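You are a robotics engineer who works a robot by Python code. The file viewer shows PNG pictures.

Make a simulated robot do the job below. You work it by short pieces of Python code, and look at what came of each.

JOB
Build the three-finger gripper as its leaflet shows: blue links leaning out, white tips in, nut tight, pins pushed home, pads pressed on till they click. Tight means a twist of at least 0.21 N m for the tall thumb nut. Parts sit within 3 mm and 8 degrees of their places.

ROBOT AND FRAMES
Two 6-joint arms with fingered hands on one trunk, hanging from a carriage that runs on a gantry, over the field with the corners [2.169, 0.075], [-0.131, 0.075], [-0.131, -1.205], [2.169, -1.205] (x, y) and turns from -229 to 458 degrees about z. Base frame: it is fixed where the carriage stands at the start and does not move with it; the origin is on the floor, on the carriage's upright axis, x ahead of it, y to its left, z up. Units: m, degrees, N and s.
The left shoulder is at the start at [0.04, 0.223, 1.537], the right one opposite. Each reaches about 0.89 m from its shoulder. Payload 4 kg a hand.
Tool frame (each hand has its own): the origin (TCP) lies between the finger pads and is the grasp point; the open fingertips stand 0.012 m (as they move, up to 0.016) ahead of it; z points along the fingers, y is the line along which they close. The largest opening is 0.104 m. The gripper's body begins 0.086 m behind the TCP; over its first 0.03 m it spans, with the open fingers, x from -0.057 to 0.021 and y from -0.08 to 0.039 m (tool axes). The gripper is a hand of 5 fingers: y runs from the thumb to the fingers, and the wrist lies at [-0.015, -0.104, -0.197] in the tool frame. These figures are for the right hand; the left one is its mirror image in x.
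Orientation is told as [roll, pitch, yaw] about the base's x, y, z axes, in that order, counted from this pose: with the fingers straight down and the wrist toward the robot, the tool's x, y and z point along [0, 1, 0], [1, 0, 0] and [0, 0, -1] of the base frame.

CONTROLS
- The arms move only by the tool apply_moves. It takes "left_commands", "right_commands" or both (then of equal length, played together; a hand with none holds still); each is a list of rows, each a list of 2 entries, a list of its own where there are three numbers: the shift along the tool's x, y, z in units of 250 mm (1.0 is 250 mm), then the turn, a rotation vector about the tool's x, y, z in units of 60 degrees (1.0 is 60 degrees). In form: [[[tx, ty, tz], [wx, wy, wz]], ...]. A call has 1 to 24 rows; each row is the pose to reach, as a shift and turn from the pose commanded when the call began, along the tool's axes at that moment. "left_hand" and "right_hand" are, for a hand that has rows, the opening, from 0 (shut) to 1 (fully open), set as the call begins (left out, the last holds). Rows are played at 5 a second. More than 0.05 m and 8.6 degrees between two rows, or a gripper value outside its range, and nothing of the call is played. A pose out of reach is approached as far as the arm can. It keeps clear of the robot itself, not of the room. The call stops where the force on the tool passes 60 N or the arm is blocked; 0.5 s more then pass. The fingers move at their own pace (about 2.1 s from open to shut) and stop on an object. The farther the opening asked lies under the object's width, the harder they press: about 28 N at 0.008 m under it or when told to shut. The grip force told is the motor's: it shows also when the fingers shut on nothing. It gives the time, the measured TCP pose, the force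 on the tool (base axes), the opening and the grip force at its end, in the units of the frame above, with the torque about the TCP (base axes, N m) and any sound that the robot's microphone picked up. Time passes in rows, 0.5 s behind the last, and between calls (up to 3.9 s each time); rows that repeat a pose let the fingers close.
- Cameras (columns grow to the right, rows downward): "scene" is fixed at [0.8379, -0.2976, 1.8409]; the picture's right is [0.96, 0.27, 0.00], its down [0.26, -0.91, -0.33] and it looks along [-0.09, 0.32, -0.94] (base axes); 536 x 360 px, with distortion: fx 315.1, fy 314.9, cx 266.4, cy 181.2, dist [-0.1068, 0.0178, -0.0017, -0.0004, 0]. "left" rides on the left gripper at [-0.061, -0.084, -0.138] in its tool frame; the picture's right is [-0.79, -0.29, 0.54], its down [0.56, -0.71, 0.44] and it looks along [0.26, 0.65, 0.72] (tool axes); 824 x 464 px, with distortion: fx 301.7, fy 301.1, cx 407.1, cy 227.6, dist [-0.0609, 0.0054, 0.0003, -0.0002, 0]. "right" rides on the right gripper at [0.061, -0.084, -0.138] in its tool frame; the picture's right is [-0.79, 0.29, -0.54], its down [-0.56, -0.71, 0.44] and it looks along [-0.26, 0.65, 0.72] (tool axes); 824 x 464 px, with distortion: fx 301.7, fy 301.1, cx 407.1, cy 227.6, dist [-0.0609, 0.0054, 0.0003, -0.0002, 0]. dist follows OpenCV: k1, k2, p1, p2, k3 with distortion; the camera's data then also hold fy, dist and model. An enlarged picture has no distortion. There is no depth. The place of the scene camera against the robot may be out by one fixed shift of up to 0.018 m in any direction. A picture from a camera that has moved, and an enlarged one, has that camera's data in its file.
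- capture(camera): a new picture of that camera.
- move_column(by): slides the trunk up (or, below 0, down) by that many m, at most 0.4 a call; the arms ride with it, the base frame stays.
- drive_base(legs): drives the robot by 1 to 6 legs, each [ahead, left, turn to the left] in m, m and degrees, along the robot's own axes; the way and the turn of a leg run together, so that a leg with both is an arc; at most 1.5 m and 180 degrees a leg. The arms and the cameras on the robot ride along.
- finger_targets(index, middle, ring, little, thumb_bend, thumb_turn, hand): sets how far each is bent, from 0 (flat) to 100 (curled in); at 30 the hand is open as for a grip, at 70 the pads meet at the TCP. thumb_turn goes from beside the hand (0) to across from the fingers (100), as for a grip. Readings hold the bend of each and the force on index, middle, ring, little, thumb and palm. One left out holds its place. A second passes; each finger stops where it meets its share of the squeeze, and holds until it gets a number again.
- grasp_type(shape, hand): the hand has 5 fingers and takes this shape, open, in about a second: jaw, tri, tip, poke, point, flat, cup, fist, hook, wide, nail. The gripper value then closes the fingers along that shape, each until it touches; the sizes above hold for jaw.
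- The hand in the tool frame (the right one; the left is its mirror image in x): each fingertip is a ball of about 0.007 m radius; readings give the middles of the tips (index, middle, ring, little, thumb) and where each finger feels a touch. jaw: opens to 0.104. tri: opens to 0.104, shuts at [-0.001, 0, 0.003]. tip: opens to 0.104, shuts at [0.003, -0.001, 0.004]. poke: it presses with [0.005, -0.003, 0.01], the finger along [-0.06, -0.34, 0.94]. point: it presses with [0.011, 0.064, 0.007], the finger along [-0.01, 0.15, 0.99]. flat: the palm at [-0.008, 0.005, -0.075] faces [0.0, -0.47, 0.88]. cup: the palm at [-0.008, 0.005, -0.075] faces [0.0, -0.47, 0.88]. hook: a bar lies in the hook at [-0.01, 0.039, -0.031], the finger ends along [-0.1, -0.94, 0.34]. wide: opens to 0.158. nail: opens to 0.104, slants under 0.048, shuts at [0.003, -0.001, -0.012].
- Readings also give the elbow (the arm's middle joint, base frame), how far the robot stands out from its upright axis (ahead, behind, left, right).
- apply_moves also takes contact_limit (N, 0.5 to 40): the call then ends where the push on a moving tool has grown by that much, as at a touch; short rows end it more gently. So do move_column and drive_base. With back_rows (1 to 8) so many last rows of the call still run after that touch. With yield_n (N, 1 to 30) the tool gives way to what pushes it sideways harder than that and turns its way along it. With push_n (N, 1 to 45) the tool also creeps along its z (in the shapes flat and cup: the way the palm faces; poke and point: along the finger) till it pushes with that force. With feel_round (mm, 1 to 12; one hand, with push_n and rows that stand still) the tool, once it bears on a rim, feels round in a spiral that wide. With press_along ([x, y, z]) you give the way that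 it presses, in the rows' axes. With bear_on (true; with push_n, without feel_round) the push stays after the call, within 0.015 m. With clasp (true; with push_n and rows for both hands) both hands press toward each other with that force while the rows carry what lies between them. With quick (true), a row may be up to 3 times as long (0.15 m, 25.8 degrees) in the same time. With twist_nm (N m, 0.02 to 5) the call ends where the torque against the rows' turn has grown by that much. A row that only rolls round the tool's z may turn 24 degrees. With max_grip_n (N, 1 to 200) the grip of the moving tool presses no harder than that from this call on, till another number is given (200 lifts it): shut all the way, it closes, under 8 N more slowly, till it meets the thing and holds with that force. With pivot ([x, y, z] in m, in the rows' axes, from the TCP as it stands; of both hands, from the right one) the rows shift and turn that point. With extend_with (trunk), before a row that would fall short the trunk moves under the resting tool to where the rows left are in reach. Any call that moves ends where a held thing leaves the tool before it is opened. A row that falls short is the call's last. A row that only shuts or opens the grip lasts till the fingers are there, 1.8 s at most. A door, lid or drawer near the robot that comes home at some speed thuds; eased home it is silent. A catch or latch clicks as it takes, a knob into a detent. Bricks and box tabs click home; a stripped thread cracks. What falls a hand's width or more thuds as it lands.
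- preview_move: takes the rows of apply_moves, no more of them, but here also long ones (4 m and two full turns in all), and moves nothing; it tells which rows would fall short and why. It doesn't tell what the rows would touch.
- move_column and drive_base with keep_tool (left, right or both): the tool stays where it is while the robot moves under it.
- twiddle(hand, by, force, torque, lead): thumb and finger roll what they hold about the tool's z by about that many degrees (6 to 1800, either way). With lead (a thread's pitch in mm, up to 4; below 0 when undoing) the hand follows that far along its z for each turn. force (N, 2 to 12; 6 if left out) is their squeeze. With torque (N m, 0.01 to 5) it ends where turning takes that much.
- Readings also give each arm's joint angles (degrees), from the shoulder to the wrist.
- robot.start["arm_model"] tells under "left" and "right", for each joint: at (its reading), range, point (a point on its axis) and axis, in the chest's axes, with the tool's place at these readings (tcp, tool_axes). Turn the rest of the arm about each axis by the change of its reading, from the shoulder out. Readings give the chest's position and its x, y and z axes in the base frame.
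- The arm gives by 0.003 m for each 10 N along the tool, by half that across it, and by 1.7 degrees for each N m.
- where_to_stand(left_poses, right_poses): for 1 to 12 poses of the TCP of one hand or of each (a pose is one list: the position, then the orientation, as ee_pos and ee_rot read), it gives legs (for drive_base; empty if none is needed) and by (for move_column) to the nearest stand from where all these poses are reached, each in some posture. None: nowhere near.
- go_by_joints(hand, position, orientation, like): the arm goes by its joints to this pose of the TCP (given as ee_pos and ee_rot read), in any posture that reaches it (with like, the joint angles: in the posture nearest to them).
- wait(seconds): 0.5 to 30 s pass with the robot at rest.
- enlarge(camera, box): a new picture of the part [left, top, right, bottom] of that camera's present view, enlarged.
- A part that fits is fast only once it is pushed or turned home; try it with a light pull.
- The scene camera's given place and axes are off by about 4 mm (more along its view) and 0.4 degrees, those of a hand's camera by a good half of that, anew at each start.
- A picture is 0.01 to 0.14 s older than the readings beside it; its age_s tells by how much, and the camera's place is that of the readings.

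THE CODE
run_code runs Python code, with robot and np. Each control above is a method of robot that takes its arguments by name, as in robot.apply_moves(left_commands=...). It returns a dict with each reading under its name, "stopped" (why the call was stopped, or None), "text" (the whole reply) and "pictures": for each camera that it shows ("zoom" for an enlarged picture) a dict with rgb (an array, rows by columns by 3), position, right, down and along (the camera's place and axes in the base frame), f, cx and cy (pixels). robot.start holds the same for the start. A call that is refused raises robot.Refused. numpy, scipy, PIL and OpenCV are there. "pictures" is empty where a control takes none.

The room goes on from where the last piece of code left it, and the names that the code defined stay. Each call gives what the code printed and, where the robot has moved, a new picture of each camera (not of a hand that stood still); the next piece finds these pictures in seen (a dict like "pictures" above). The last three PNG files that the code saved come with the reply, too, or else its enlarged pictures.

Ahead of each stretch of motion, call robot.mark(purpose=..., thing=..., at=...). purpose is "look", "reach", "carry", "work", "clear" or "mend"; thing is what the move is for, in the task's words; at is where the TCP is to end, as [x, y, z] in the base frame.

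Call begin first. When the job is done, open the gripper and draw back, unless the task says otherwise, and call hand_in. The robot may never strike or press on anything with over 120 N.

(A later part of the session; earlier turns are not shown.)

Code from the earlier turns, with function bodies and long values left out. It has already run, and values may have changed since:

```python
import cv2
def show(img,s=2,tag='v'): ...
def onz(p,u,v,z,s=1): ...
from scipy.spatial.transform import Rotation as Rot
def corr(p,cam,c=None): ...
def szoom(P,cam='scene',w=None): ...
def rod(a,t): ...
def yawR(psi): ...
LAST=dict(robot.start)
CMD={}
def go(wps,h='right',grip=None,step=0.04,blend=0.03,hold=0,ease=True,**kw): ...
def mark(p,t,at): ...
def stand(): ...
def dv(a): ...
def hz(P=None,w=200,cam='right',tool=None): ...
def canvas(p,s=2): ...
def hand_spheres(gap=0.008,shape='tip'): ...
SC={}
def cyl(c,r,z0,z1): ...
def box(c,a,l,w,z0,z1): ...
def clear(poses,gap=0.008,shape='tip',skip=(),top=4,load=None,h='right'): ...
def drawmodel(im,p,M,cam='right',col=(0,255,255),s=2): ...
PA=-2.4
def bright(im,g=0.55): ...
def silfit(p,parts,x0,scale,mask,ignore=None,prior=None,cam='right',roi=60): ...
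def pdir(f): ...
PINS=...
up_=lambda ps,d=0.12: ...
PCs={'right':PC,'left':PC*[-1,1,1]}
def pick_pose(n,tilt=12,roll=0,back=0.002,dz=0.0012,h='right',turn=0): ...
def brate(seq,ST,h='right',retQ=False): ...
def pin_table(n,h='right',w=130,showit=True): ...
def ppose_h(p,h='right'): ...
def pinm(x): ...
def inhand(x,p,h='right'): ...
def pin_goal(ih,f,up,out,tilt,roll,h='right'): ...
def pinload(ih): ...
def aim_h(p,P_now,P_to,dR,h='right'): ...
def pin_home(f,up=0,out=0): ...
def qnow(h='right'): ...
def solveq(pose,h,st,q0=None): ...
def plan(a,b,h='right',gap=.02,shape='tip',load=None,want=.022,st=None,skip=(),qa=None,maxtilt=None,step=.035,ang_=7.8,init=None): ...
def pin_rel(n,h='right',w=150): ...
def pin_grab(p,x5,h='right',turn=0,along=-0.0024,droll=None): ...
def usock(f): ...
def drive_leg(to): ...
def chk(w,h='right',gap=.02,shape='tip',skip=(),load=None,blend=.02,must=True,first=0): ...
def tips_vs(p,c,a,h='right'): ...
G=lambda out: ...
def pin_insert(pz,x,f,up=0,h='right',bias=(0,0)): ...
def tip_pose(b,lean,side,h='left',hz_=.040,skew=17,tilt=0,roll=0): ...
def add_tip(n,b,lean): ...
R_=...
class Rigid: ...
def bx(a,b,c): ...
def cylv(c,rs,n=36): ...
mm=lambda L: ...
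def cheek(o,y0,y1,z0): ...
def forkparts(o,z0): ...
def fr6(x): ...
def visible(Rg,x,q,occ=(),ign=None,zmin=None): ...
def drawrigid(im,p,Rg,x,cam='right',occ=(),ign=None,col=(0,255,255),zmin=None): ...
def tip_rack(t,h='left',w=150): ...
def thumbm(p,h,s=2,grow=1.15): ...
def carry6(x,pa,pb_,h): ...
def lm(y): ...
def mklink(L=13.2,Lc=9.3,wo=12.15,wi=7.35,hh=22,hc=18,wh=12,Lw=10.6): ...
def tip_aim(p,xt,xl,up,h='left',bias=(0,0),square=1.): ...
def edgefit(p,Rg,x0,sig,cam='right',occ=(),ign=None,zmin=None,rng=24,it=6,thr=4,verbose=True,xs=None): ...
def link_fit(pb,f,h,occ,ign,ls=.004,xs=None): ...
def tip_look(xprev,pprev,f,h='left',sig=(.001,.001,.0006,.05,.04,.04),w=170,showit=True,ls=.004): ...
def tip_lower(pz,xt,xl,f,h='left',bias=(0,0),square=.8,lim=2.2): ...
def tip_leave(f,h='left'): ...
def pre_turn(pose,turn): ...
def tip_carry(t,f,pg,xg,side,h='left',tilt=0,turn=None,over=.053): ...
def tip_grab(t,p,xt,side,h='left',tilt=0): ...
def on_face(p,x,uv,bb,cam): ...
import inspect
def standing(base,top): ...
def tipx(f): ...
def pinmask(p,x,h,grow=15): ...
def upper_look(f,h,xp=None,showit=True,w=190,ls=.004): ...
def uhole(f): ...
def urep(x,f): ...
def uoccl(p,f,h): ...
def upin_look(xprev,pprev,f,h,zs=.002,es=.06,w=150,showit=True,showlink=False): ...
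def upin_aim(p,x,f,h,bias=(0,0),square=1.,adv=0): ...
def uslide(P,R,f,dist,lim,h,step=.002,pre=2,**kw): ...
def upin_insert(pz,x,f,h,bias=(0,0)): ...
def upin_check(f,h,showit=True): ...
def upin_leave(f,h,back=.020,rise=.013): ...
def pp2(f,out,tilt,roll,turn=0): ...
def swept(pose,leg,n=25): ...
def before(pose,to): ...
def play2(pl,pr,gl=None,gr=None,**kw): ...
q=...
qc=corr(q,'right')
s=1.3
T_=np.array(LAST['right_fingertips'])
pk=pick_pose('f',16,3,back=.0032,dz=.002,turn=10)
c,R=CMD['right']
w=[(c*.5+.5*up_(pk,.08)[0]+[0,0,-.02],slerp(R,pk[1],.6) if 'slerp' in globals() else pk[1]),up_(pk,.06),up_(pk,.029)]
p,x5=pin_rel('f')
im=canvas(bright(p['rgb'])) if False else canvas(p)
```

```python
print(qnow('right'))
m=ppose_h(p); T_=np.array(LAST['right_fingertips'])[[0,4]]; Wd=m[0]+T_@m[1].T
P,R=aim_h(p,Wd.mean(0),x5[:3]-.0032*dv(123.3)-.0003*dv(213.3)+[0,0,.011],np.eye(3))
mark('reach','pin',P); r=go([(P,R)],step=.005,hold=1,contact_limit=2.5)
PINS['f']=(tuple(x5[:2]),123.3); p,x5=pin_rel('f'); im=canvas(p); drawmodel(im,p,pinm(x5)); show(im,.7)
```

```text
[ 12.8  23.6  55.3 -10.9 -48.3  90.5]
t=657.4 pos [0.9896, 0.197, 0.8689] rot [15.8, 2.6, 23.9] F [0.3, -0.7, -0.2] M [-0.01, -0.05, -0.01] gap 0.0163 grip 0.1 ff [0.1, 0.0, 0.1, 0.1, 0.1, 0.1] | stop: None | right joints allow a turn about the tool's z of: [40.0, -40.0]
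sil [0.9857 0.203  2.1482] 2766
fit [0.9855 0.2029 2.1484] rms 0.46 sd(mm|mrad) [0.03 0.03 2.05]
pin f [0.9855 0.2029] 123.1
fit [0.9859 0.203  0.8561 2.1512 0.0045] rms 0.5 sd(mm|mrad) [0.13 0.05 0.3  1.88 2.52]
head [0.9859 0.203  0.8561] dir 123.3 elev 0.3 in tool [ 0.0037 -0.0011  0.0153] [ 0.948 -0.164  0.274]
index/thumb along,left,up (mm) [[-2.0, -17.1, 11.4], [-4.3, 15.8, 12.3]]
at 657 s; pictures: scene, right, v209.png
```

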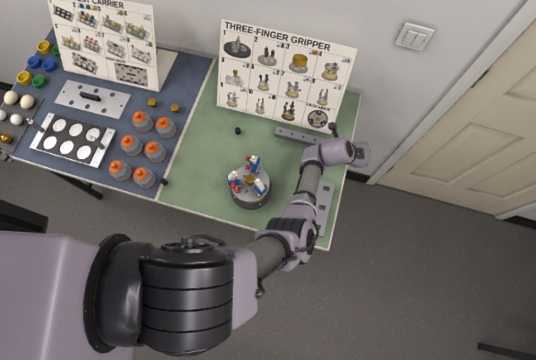

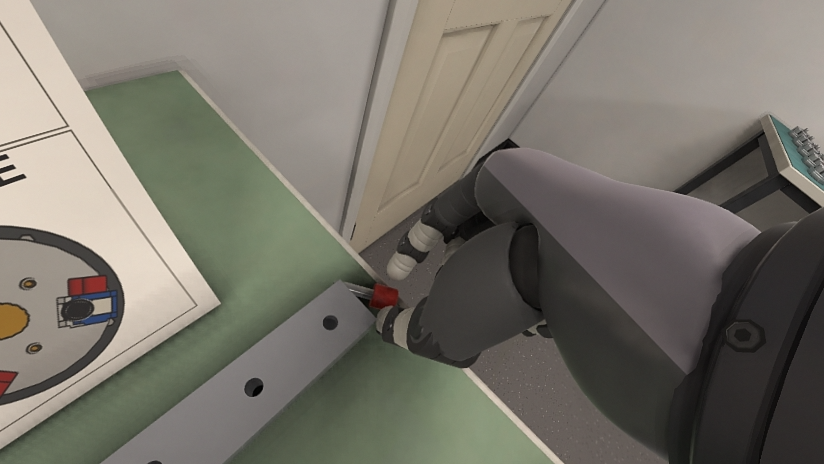

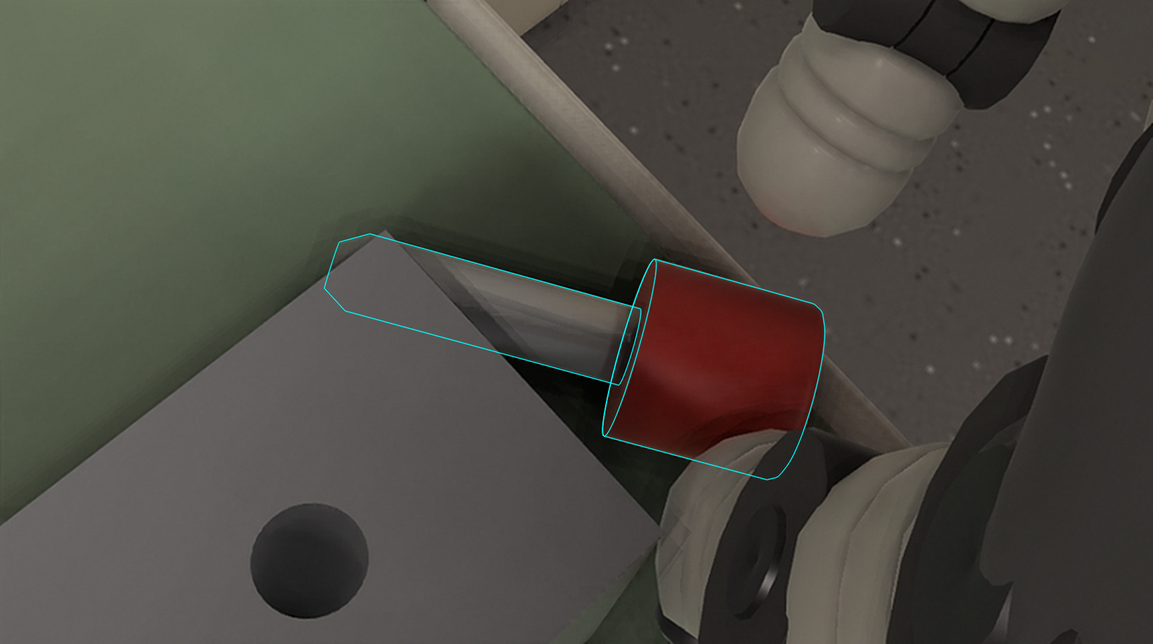

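```python
x5[2]=.8568
mark('reach','pin',CMD['right'][0]+[0,0,-.008])
p2,x2=pin_grab(p,x5,'right',along=-.0031)
ih=inhand(x2,p2,'right'); print(ih)
```

```text
t=658.6 pos [0.9884, 0.1974, 0.8624] rot [16.1, 1.1, 24.0] F [-0.1, -0.6, 0.7] M [-0.03, -0.02, 0.0] gap 0.0163 grip 0.0 ff [0.1, 0.0, 0.0, 0.0, 0.1, 0.1] | stop: None | right joints allow a turn about the tool's z of: [40.0, -40.0]
t=659.5 pos [0.9901, 0.1976, 0.8624] rot [16.1, 0.5, 23.9] F [-0.2, -0.4, 3.1] M [-0.03, 0.05, 0.01] gap 0.0165 grip 0.1 ff [0.0, 0.0, 0.0, 0.0, 3.1, 0.1] | stop: None | right joints allow a turn about the tool's z of: [40.0, -40.0]
['right_touch: [-, -, -, -, [-0.0056, -0.0188, 0.0103]]']
t=661.6 pos [0.9904, 0.1975, 0.8625] rot [16.2, 0.4, 23.9] F [-0.3, 0.0, 2.8] M [-0.02, 0.03, 0.02] gap 0.006 grip 6.6 ff [7.0, 0.0, 0.0, 0.1, 8.2, 0.0] | stop: None | right joints allow a turn about the tool's z of: [40.0, -40.0]
[[0.0045, 0.0048, 0.0047], None, None, None, [-0.0001, -0.0076, 0.0048]] [[0.0063, 0.0089, 0.0051], [-0.0104, -0.0019, -0.0592], [-0.0274, -0.005, -0.0649], [-0.0428, -0.0081, -0.0702], [-0.0003, -0.0116, 0.0037]]
sil [0.9867 0.2025 2.1961] 1208
fit [0.987  0.2026 0.8563 2.2221 0.0149] rms 0.24 sd(mm|mrad) [0.21 0.07 0.44 3.36 5.5 ]
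head [0.987  0.2026 0.8563] dir 127.3 elev 0.9 in tool [ 0.004  -0.0015  0.0074] [ 0.937 -0.232  0.26 ]
t=662.7 pos [0.9916, 0.1966, 0.8744] rot [16.1, 0.4, 23.9] F [0.3, -0.7, 0.0] M [-0.01, 0.0, -0.03] gap 0.0053 grip 3.3 ff [3.5, 0.0, 0.0, 0.0, 3.5, 0.0] | stop: None | right joints allow a turn about the tool's z of: [50.0, -40.0]
[[0.0054, 0.0044, 0.0065], None, None, None, [0.0007, -0.0069, 0.0045]] [[0.0063, 0.0089, 0.0051], [-0.0094, -0.0028, -0.0542], [-0.027, -0.0064, -0.0622], [-0.042, -0.0094, -0.0678], [0.0002, -0.0127, 0.0029]]
fit [ 0.9858  0.2009  0.8676  2.1946 -0.0664] rms 0.37 sd(mm|mrad) [0.14 0.05 0.3  2.34 3.24]
head [0.9858 0.2009 0.8676] dir 125.7 elev -3.8 in tool [ 0.0033 -0.0014  0.0086] [ 0.919 -0.204  0.337]
(array([ 0.0033, -0.0014,  0.0086]), array([ 0.919 , -0.2044,  0.3371]))
at 663 s; pictures: scene, right, v210.png
```

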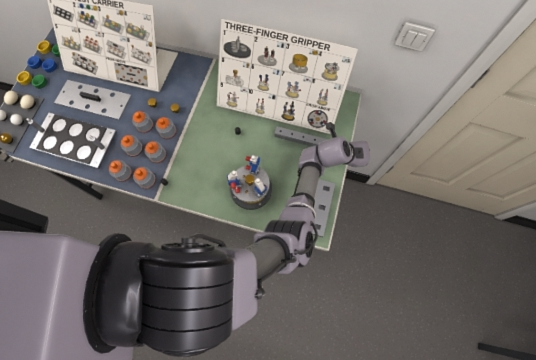

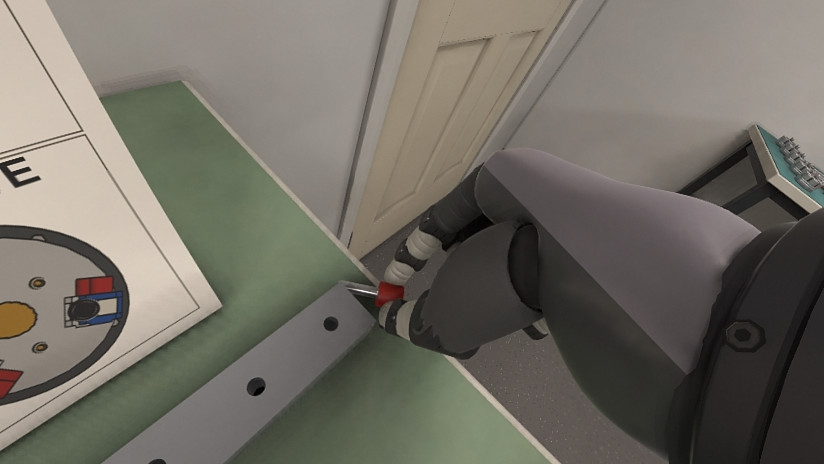

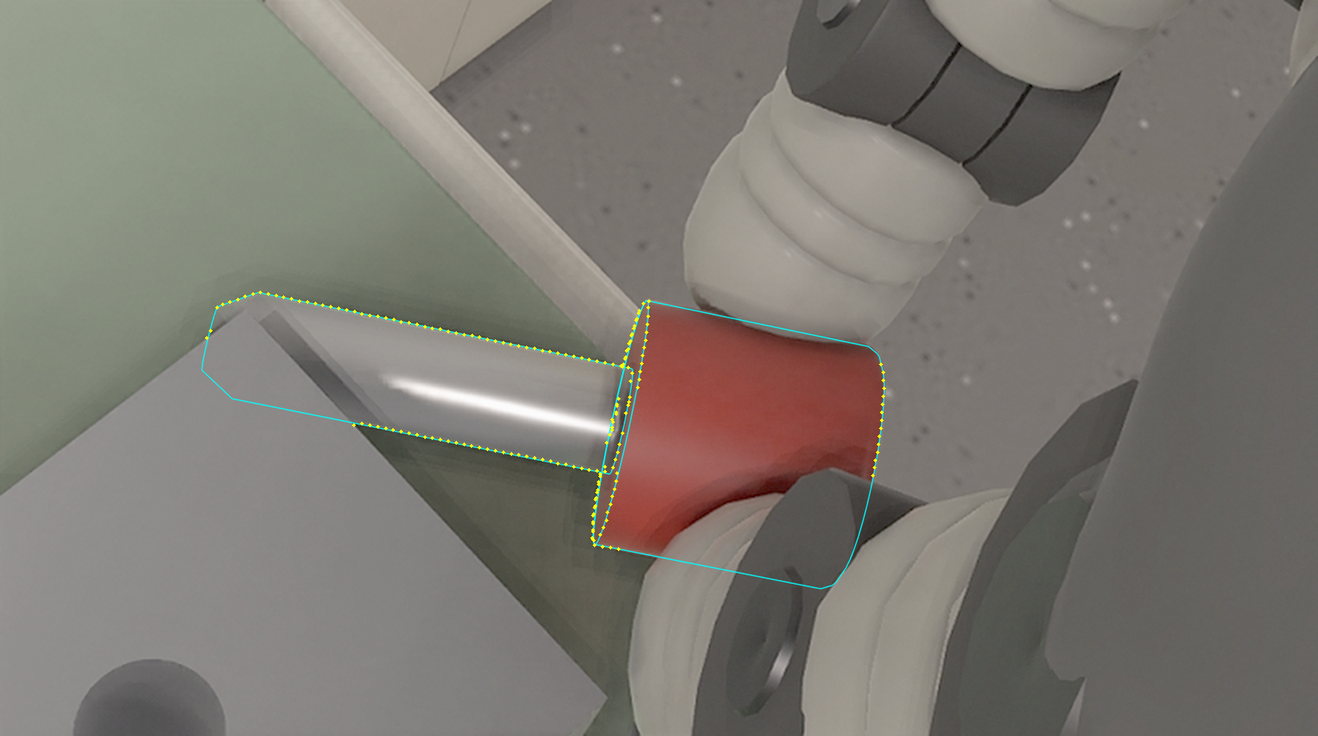

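```python
del SC['pf']
for tilt,roll in ((19,-4),(19,2),(19,8),(19,14)):
    g=pin_goal(ih,330,1,.030,tilt,roll); gh=pin_goal(ih,330,1,0,tilt,roll)
    print(tilt,roll,clear([g,gh],.01,'tip',top=5),brate([g,gh],[stand()]),solveq(gh,'right',stand()).round())
g=pin_goal(ih,330,1,.030,19,6); c,R=CMD['right']; a0=(c+[.002,-.0005,.012],R); a=(c+[.002,-.001,.035],R); b=(g[0]-.018*pdir(330)+[0,0,.004],g[1])
w=[a0,a]+plan(a,b,'right',gap=.01,load=pinload(ih))+[g]
chk(w,gap=.01,load=pinload(ih),first=2,must=False)
```

```text
19 -4 k330:2(index@1), t330:7(index@1), t90:19(index@1), k90:24(index@0), nutf:32(index@1) [27.213] [-14.  33. 117.  55. -77. -10.]
19 2 k330:2(index@1), t330:7(index@1), t90:23(index@1), k90:28(index@0), nutf:33(index@1) [27.2076] [-18.  38. 117.  62. -67. -13.]
19 8 k330:2(index@1), t330:7(index@1), t90:27(index@1), k90:31(index@0), nutf:34(index@1) [27.9419] [-21.  43. 116.  69. -57. -17.]
19 14 k330:2(index@1), t330:7(index@1), t90:32(index@1), k90:33(index@0), nutf:35(index@1) [27.9412] [-24.  46. 115.  79. -48. -24.]
plan: clear 26 mm, length 0.28, min|j5| 48, z 0.912..0.991
ik ok min|j5| 48 maxstep 9 end [-16  43 111  71 -61 -18] | 16 rows; k330:6(load@14), t330:11(load@14), holder:24(load@0), k90:33(index@14) ; every row is in reach
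at 663 s; pictures: scene
```

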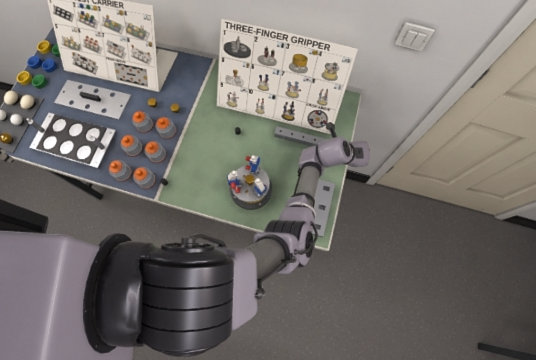

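```python
mark('carry','pin',g[0]); go(w,hold=4,step=.03,blend=.015)
pz,x=upin_look(x2,p2,330,'right',showlink=True,es=.1)
```

```text
t=667.1 pos [0.7801, 0.0099, 0.9854] rot [19.8, 0.9, 135.5] F [0.4, -0.1, 0.5] M [0.02, -0.03, 0.05] gap 0.0049 grip 2.9 ff [3.5, 0.0, 0.0, 0.0, 3.5, 0.0] | stop: None | right joints allow a turn about the tool's z of: [120.0, -70.0]
fits 0.98 0.98; hole off [0.5 0.5 0.2] link yaw 0.3 | tip in fork: out -0.01 cw 0.22 up 0.21 yaw 0.3 lean out 0.0 cw 0.2
pts 158 in tool [ 0.0035 -0.0015  0.0093] [ 0.932 -0.226  0.284] thumb [0.0002, -0.0127, 0.0029]
tip along -17.64 out -0.46 up -0.11 | head along -48.19 out -0.77 up -1.74 | dir out 0.6 up 3.1 short of home 28.9
at 667 s; pictures: scene, right, v211.png, v212.png
```

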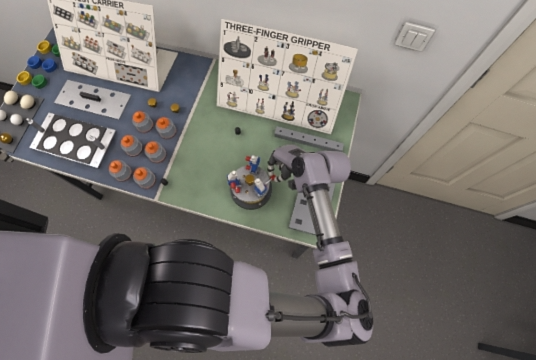

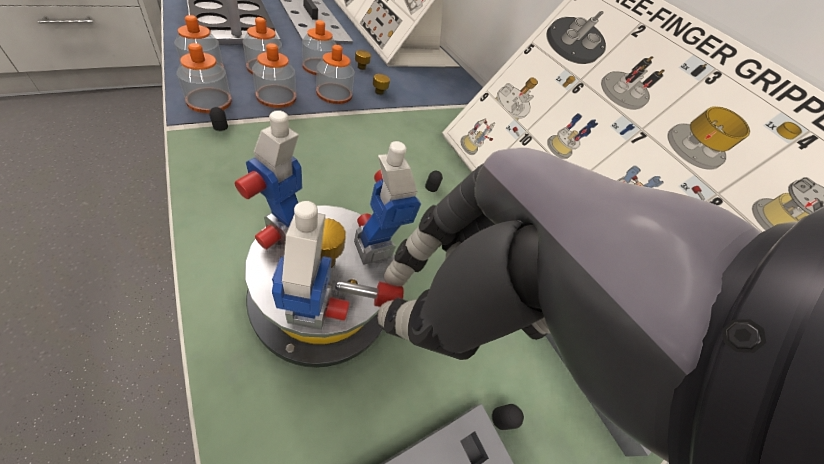

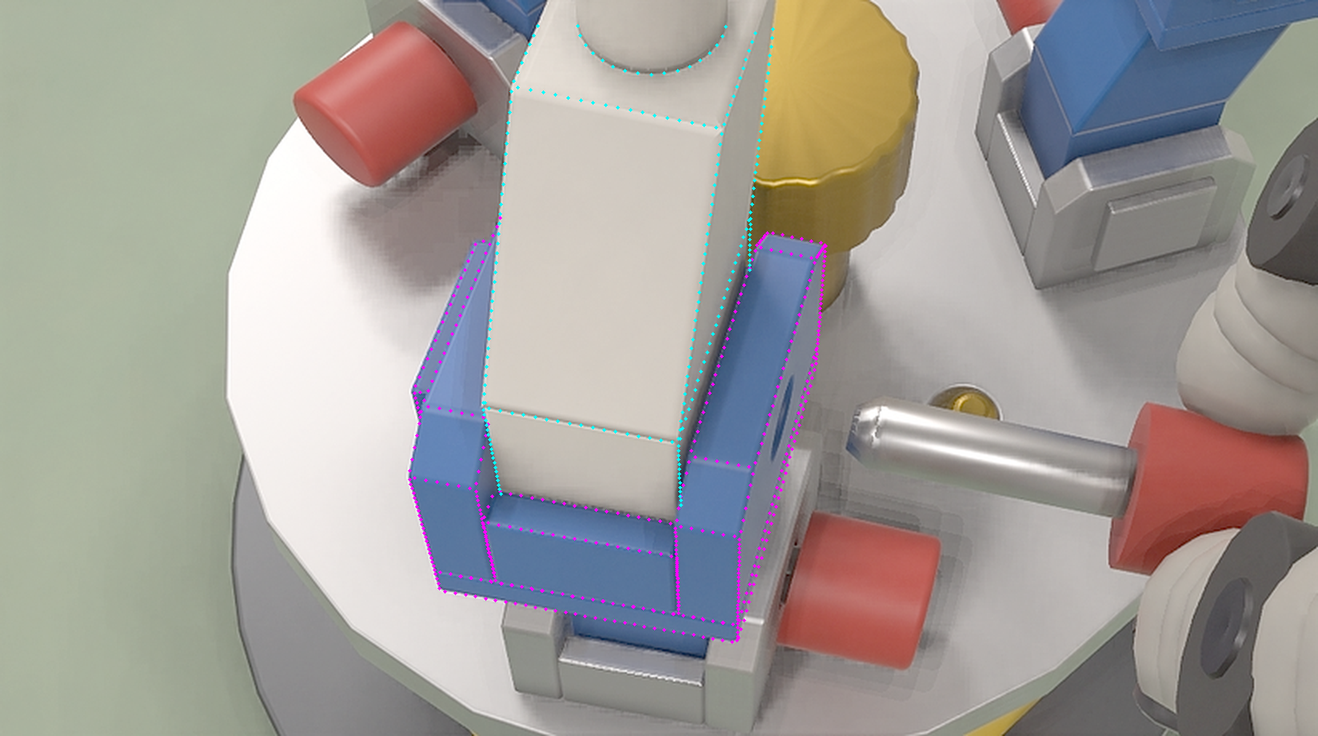

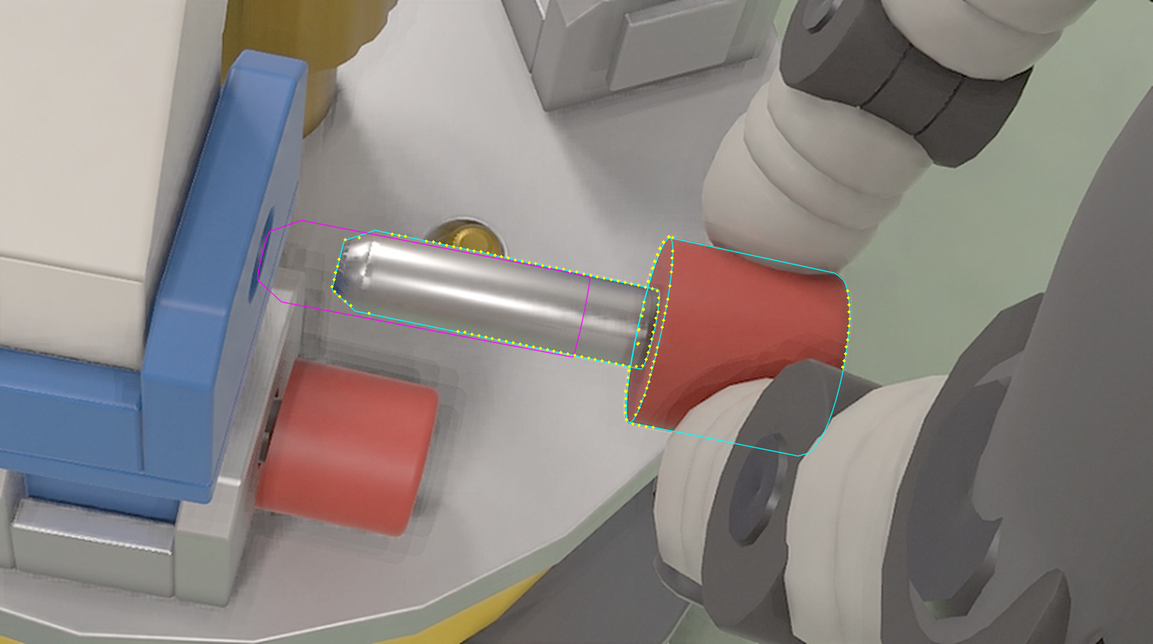

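```python
P,R=upin_aim(pz,x,330,'right',bias=(0,0),adv=.003,square=.8); mark('carry','pin',P)
go([(P,R)],step=.003,hold=3)
pz,x=upin_look(x,pz,330,'right',es=.1)
```

```text
t=668.4 pos [0.7805, 0.0063, 0.9863] rot [17.5, 0.3, 135.5] F [0.5, 0.0, -0.4] M [0.02, 0.02, -0.04] gap 0.0049 grip 3.1 ff [3.5, 0.0, 0.0, 0.0, 3.7, 0.1] | stop: None | right joints allow a turn about the tool's z of: [120.0, -80.0]
fits 0.95 0.97; hole off [ 0.6  1.4 -0.6] link yaw 0.4 | tip in fork: out -0.06 cw 0.19 up 0.08 yaw 0.1 lean out -0.0 cw 0.3
pts 164 in tool [ 0.0035 -0.0015  0.0093] [ 0.933 -0.226  0.281] thumb [0.0002, -0.0127, 0.0029]
tip along -14.39 out 0.81 up -0.82 | head along -44.98 out 0.52 up -1.26 | dir out 0.6 up 0.8 short of home 25.7
at 668 s; pictures: scene, right, v213.png
```

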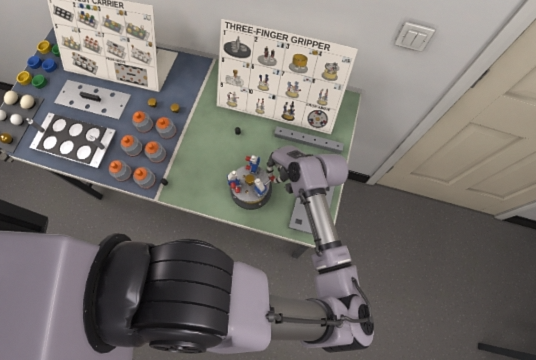

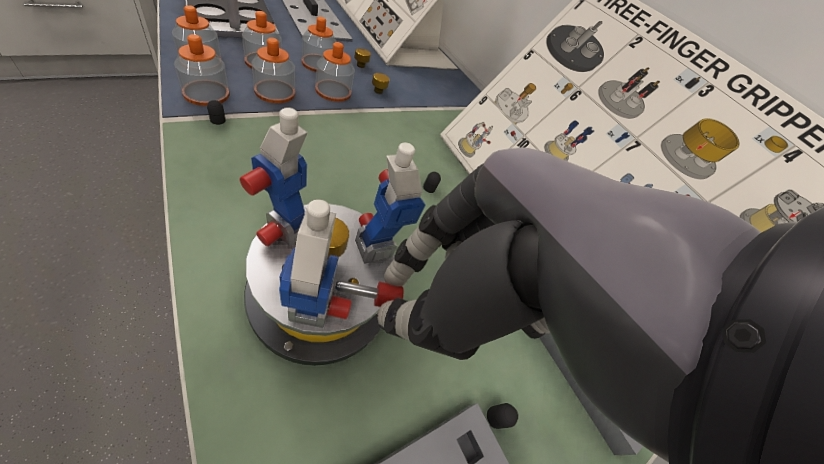

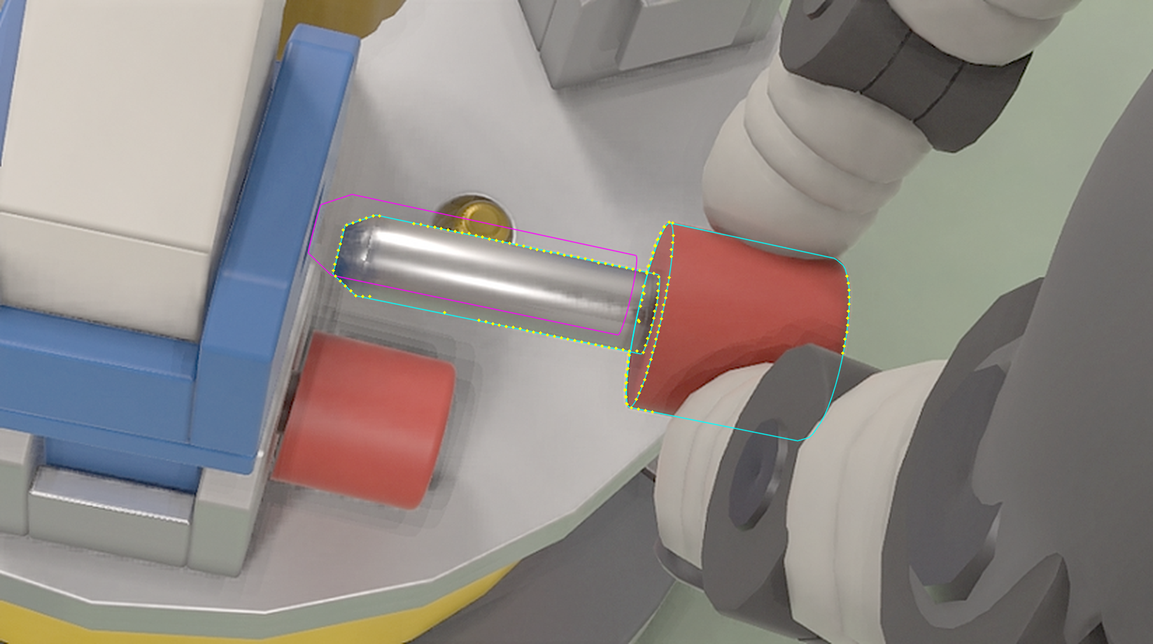

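```python
ok=upin_insert(pz,x,330,'right',bias=(0.0001,0)); print(ok)
pz,x=upin_look(x,pz,330,'right')
```

```text
t=670.9 pos [0.7715, -0.0037, 0.9876] rot [16.8, 0.1, 135.0] F [0.1, 1.1, -0.4] M [0.04, -0.01, 0.01] gap 0.0049 grip 3.7 ff [3.3, 0.0, 0.0, 0.0, 3.5, 0.0] | stop: None | right joints allow a turn about the tool's z of: [120.0, -80.0]
moved 13.2 F along -1.0 out -0.5 up -0.4
t=673.2 pos [0.7633, -0.0187, 0.989] rot [16.7, 0.1, 135.0] F [-0.3, 2.3, 0.1] M [0.04, 0.0, -0.02] gap 0.0049 grip 4.8 ff [3.7, 0.0, 0.0, 0.1, 3.5, 0.0] | stop: None | right joints allow a turn about the tool's z of: [130.0, -80.0]
moved 17.1 F along -1.8 out -1.5 up 0.1
True
fits 0.89 0.98; hole off [-1.4 -1.4  0.7] link yaw 0.8 | tip in fork: out -0.15 cw -0.07 up 0.06 yaw -0.5 lean out -0.2 cw 1.3
pts 12 in tool [ 0.0028 -0.001   0.0091] [ 0.932 -0.228  0.281] thumb [0.0002, -0.0127, 0.0029]
tip along 11.09 out -0.66 up 0.05 | head along -19.51 out -0.56 up -0.00 | dir out -0.2 up 0.1 short of home 0.2
at 673 s; pictures: scene, right, v214.png
```

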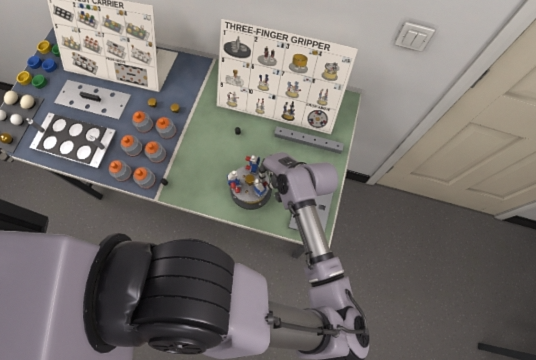

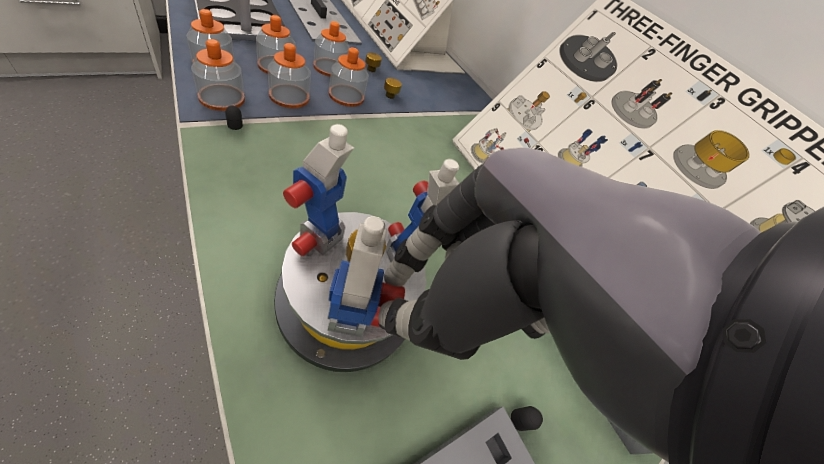

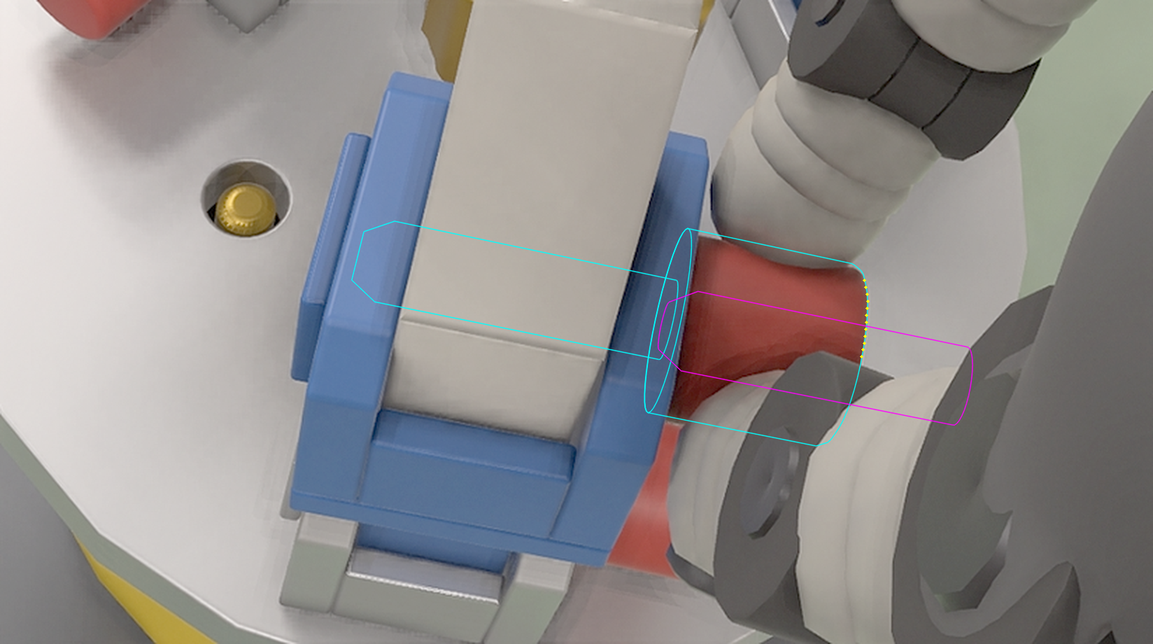

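```python
upin_leave(330,'right')
q=hz(w=100,P=pin_home(330,0)[:3]+.006*pdir(330)); show(bright(q['rgb']),1.3)
```

```text
t=674.7 pos [0.763, -0.0198, 0.9874] rot [16.9, 0.2, 135.0] F [0.3, 0.7, -0.4] M [-0.01, -0.03, -0.02] gap 0.0196 grip 0.0 ff [0.1, 0.1, 0.1, 0.0, 0.1, 0.1] | stop: None | right joints allow a turn about the tool's z of: [130.0, -80.0]
t=675.8 pos [0.7734, -0.0034, 0.9995] rot [16.9, 0.2, 135.0] F [-0.1, 0.8, 0.0] M [0.02, -0.01, 0.02] gap 0.0191 grip 0.1 ff [0.0, 0.0, 0.0, 0.1, 0.0, 0.0] | stop: None | right joints allow a turn about the tool's z of: [120.0, -80.0]
fits 0.98 0.97; hole off [1.4 0.7 0.2] link yaw 0.1 | tip in fork: out -0.17 cw -0.14 up 0.20 yaw -0.7 lean out -0.2 cw 0.3
at 676 s; pictures: scene, right, v215.png, v216.png
```

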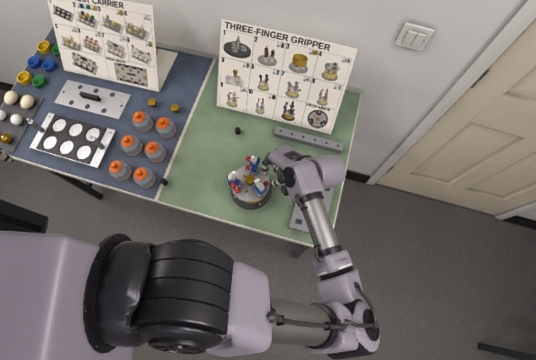

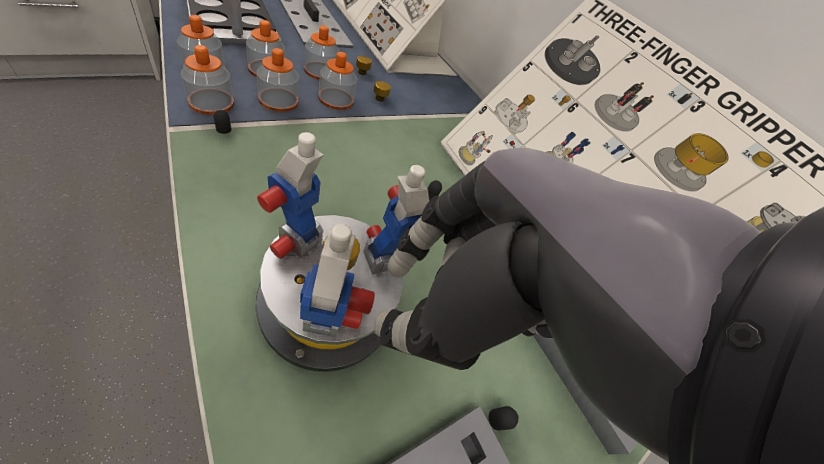

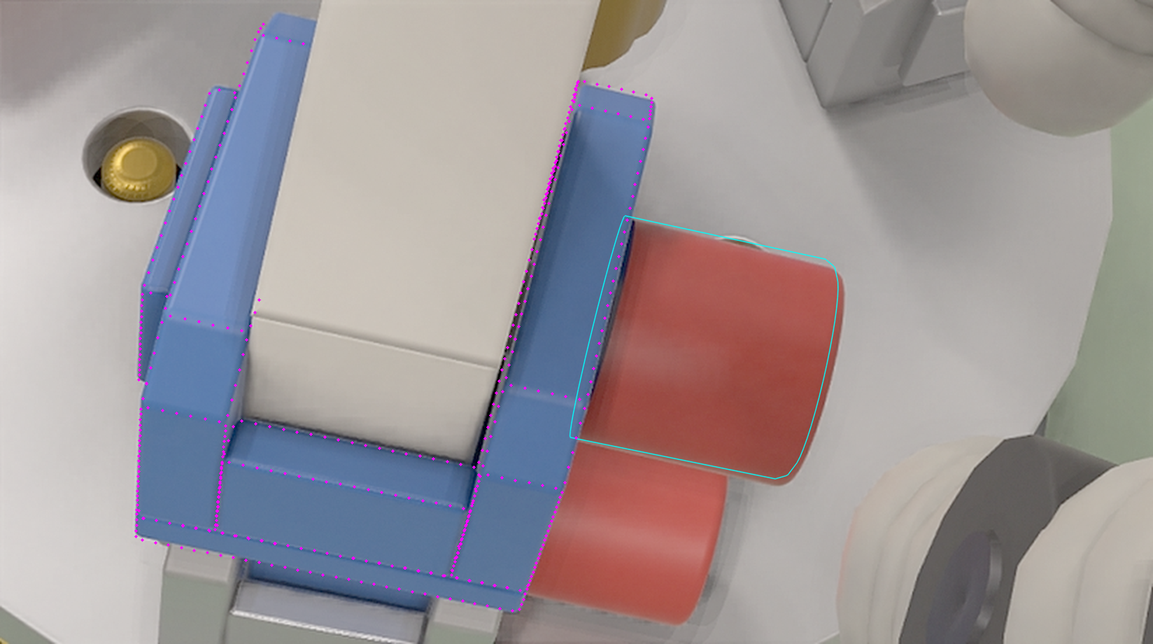

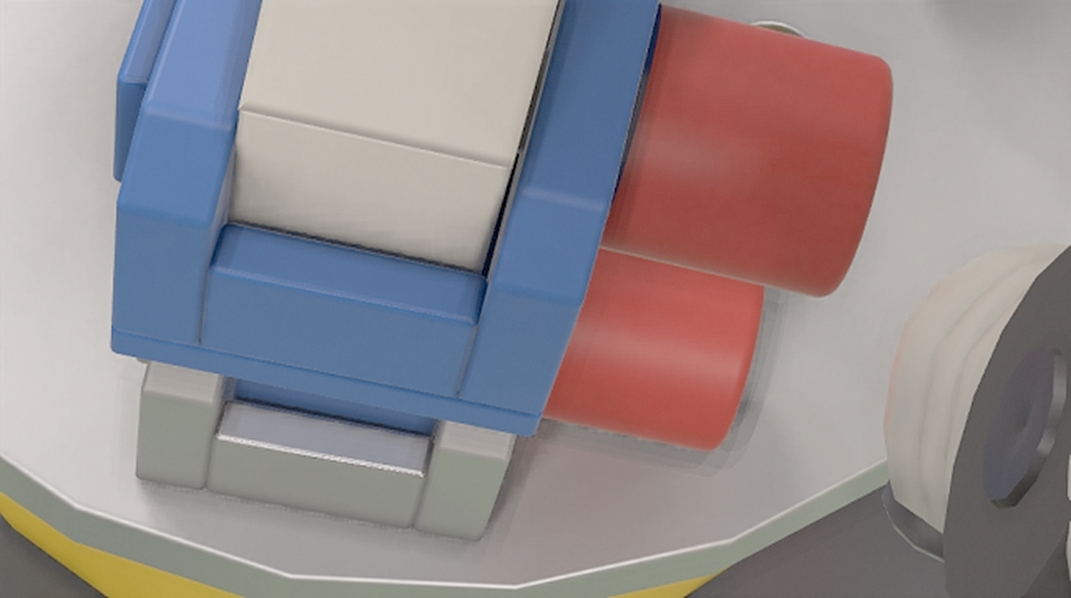

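```python
qp=hz(P=[.880,.097,.862],w=100); show(bright(qp['rgb']),1.2)
q3=hz(P=[.429,-.068,.862],w=80); show(bright(q3['rgb']),1.0)
show(szoom([.71,.28,.895],w=170),2)
```

```text
at 676 s; pictures: v217.png, v218.png, v219.png
```

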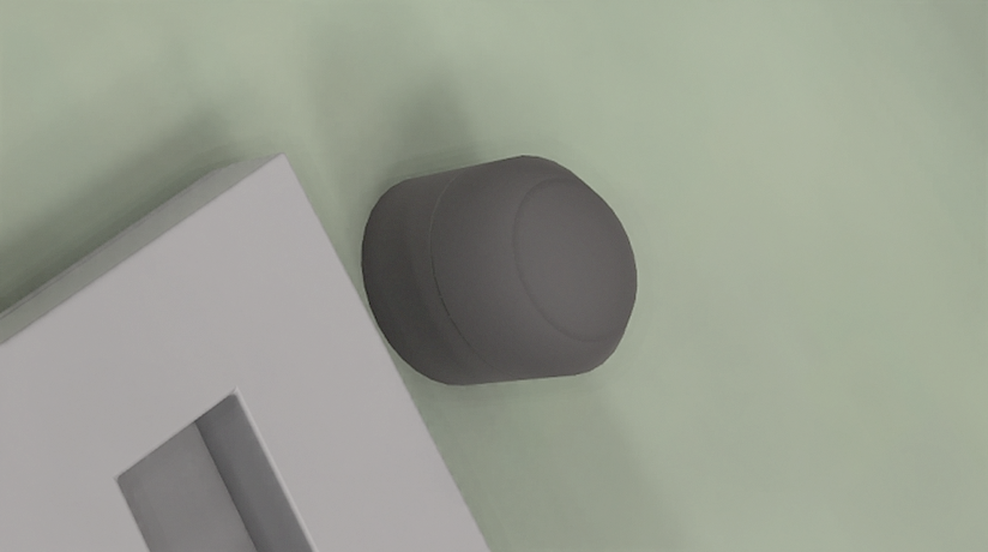

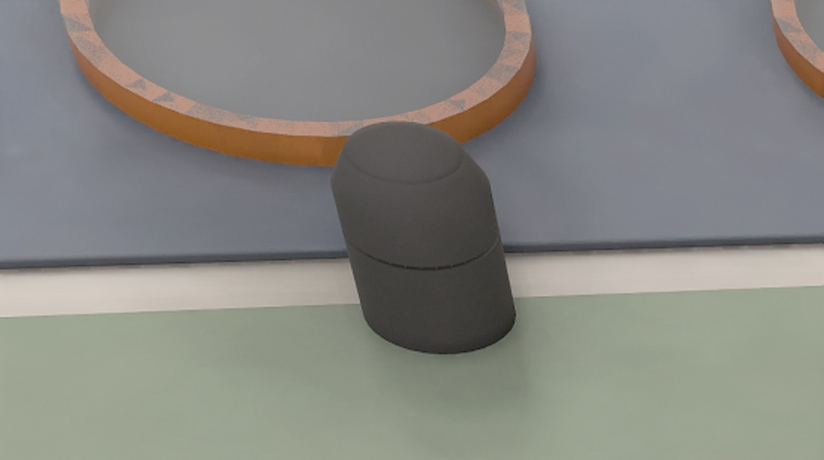

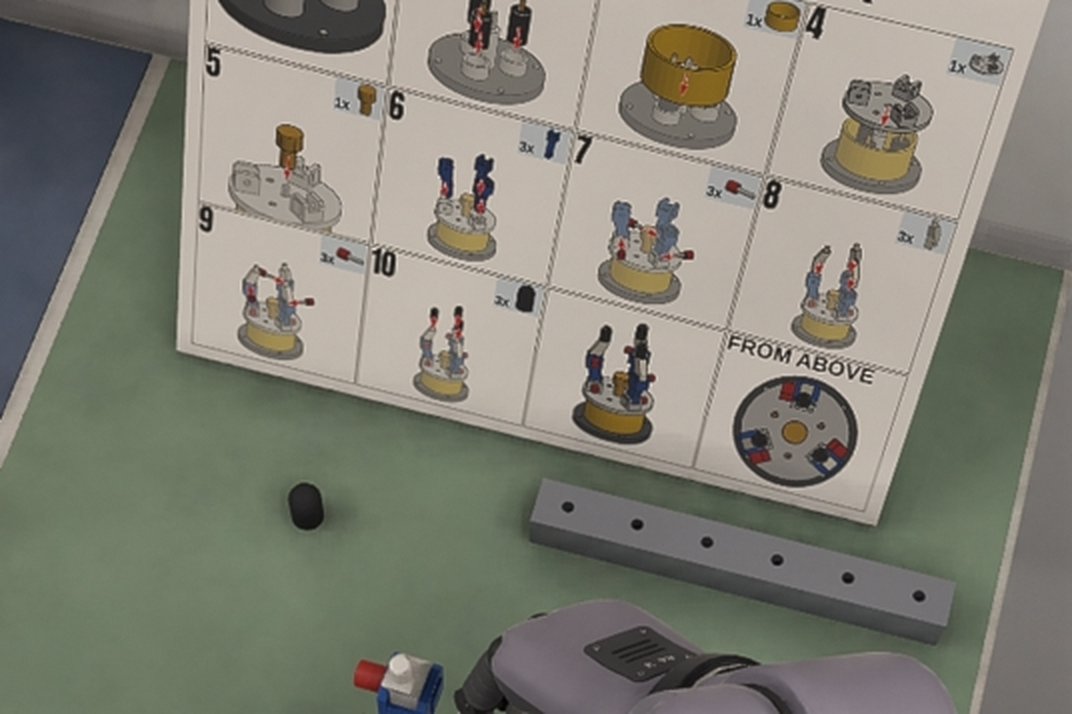

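```python
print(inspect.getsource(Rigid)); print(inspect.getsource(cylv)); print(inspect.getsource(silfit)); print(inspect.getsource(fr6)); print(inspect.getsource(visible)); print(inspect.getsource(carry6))
SC['domes']=[o for c in ([.3637,.115],[.273,.115],[.3637,.02],[.273,.02],[.3637,-.072],[.273,-.072]) for o in (cyl(c,.034,.85,.912),cyl(c,.008,.9,.93))]
def peg(f): return usock(f)-.010*dv(f+PA)+[0,0,.061]
def padR(yaw,tilt,roll=3.5): 
    return yawR(yaw)@rod([0,1,0],0)@Rot.from_rotvec(np.radians(tilt)*np.array([0,1.,0])).as_matrix()@Rot.from_rotvec(np.radians(roll)*np.array([1.,0,0])).as_matrix()
R_=padR(0,10); print(R_@[.006,.028,.0018], R_@[.061,-.084,-.138], padR(0,0)@[.061,-.084,-.138])
```

```text
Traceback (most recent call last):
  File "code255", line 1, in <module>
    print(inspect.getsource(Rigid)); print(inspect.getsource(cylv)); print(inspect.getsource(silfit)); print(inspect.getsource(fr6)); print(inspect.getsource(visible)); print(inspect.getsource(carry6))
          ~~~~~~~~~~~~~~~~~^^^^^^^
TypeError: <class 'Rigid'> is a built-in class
at 676 s; pictures: none, as the robot has not moved
```

```python
print([k for k in dir(Rigid) if not k.startswith('__')])
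SC['domes']=[o for c in ([.3637,.115],[.273,.115],[.3637,.02],[.273,.02],[.3637,-.072],[.273,-.072]) for o in (cyl(c,.034,.85,.912),cyl(c,.008,.9,.93))]
def peg(f): return usock(f)-.010*dv(f+PA)+[0,0,.061]
def padR(yaw,tilt,roll=3.5): 
    return yawR(yaw)@Rot.from_rotvec(np.radians(roll)*np.array([1.,0,0])).as_matrix()@Rot.from_rotvec(np.radians(tilt)*np.array([-.2,-.98,0])).as_matrix()
for t,r_ in ((0,0),(0,3.5),(10,3.5),(-10,3.5)):
    R_=padR(0,t,r_); print(t,r_,R_@[.006,.028,.0018], R_@[.061,-.084,-.138])
```

```text
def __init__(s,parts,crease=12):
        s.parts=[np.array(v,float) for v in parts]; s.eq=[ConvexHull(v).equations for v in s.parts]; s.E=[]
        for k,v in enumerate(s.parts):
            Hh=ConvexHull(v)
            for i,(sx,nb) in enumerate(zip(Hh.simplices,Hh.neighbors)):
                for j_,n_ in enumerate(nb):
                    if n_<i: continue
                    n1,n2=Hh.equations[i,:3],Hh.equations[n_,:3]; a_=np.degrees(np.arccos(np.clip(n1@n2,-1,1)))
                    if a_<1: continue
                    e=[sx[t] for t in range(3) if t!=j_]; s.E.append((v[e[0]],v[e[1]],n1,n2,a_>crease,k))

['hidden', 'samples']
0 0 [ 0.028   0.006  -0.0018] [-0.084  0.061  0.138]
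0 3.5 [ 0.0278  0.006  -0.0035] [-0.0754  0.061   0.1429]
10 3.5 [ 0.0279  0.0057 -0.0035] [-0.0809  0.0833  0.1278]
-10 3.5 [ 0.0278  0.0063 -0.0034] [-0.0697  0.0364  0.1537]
at 676 s; pictures: none, as the robot has not moved
```

```python
def padpts(x,d): return np.array(cylv(x[:2],[(x[2],d[0]),(x[2]+d[1],d[0]),(x[2]+d[2],d[3])]))
def darkmask(p,thr=None):
    g=cv2.GaussianBlur(p['rgb'].astype(np.float32),(0,0),1); v=g.max(2); s=g[...,1]-g[...,0]
    return (v<(thr or 75))&(s<7)
for q_,c in ((qp,(.880,.097)),(q3,(.429,-.068))):
    print(np.percentile(q_['rgb'].max(2),[2,8,20,50]))
    x=silfit(q_,lambda x:[padpts([x[0],x[1],.85],x[2:])],[*c,.009,.02,.024,.006],[.001,.001,.0004,.001,.001,.0005],darkmask(q_,70),roi=80)
    im=canvas(dict(q_,rgb=bright(q_['rgb']))); drawmodel(im,q_,{'p':padpts([x[0],x[1],.85],x[2:])}); show(im,.5)
def padR(yaw,tilt=8,roll=-3.5): 
    return yawR(yaw)@Rot.from_rotvec(np.radians(roll)*np.array([1.,0,0])).as_matrix()@Rot.from_rotvec(np.radians(tilt)*np.array([-.2,-.98,0])).as_matrix()
PADS={1:np.array([.605,.176]),2:np.array([.880,.097]),3:np.array([.429,-.068])}
ys=np.arange(0,200,15); print('yaw  ',ys)
for n,c in PADS.items(): print('pad',n,np.array([brate([(np.r_[c,.95],padR(y)),(np.r_[c,.868],padR(y))],[stand()])[0] for y in ys]).round().astype(int))
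for f in (90,210,330): print('peg',f,np.array([brate([(peg(f)+[0,0,.05],padR(y)),(peg(f)+[0,0,.004],padR(y))],[stand()])[0] for y in ys]).round().astype(int))
```

```text
[ 27.  45.  92. 124.]
sil [0.8807 0.0985 0.0095 0.0214 0.0229 0.0059] 1759
[21. 35. 73. 89.]
sil [ 0.4297 -0.067   0.0112  0.0228  0.0236  0.0056] 16604
yaw   [  0  15  30  45  60  75  90 105 120 135 150 165 180 195]
pad 1 [-99 -99 -99 -99 -99 -99 -99 -99 -99   1   6   9  10 -99]
pad 2 [12 12 13 14 17 20 23 21 22 28 30 30 33 21]
pad 3 [-99 -99 -99 -99 -99 -99 -99 -99 -99 -99 -99 -99 -99 -99]
peg 90 [-99 -99 -99 -99 -99 -99 -99 -99   6   9  11  14  19  22]
peg 210 [-99 -99 -99 -99 -99 -99 -99 -99 -99 -99   3   5   8  13]
peg 330 [-99 -99 -99 -99 -99 -99 -99 -99   1   1   3   5   9  14]
at 676 s; pictures: v220.png, v221.png
```

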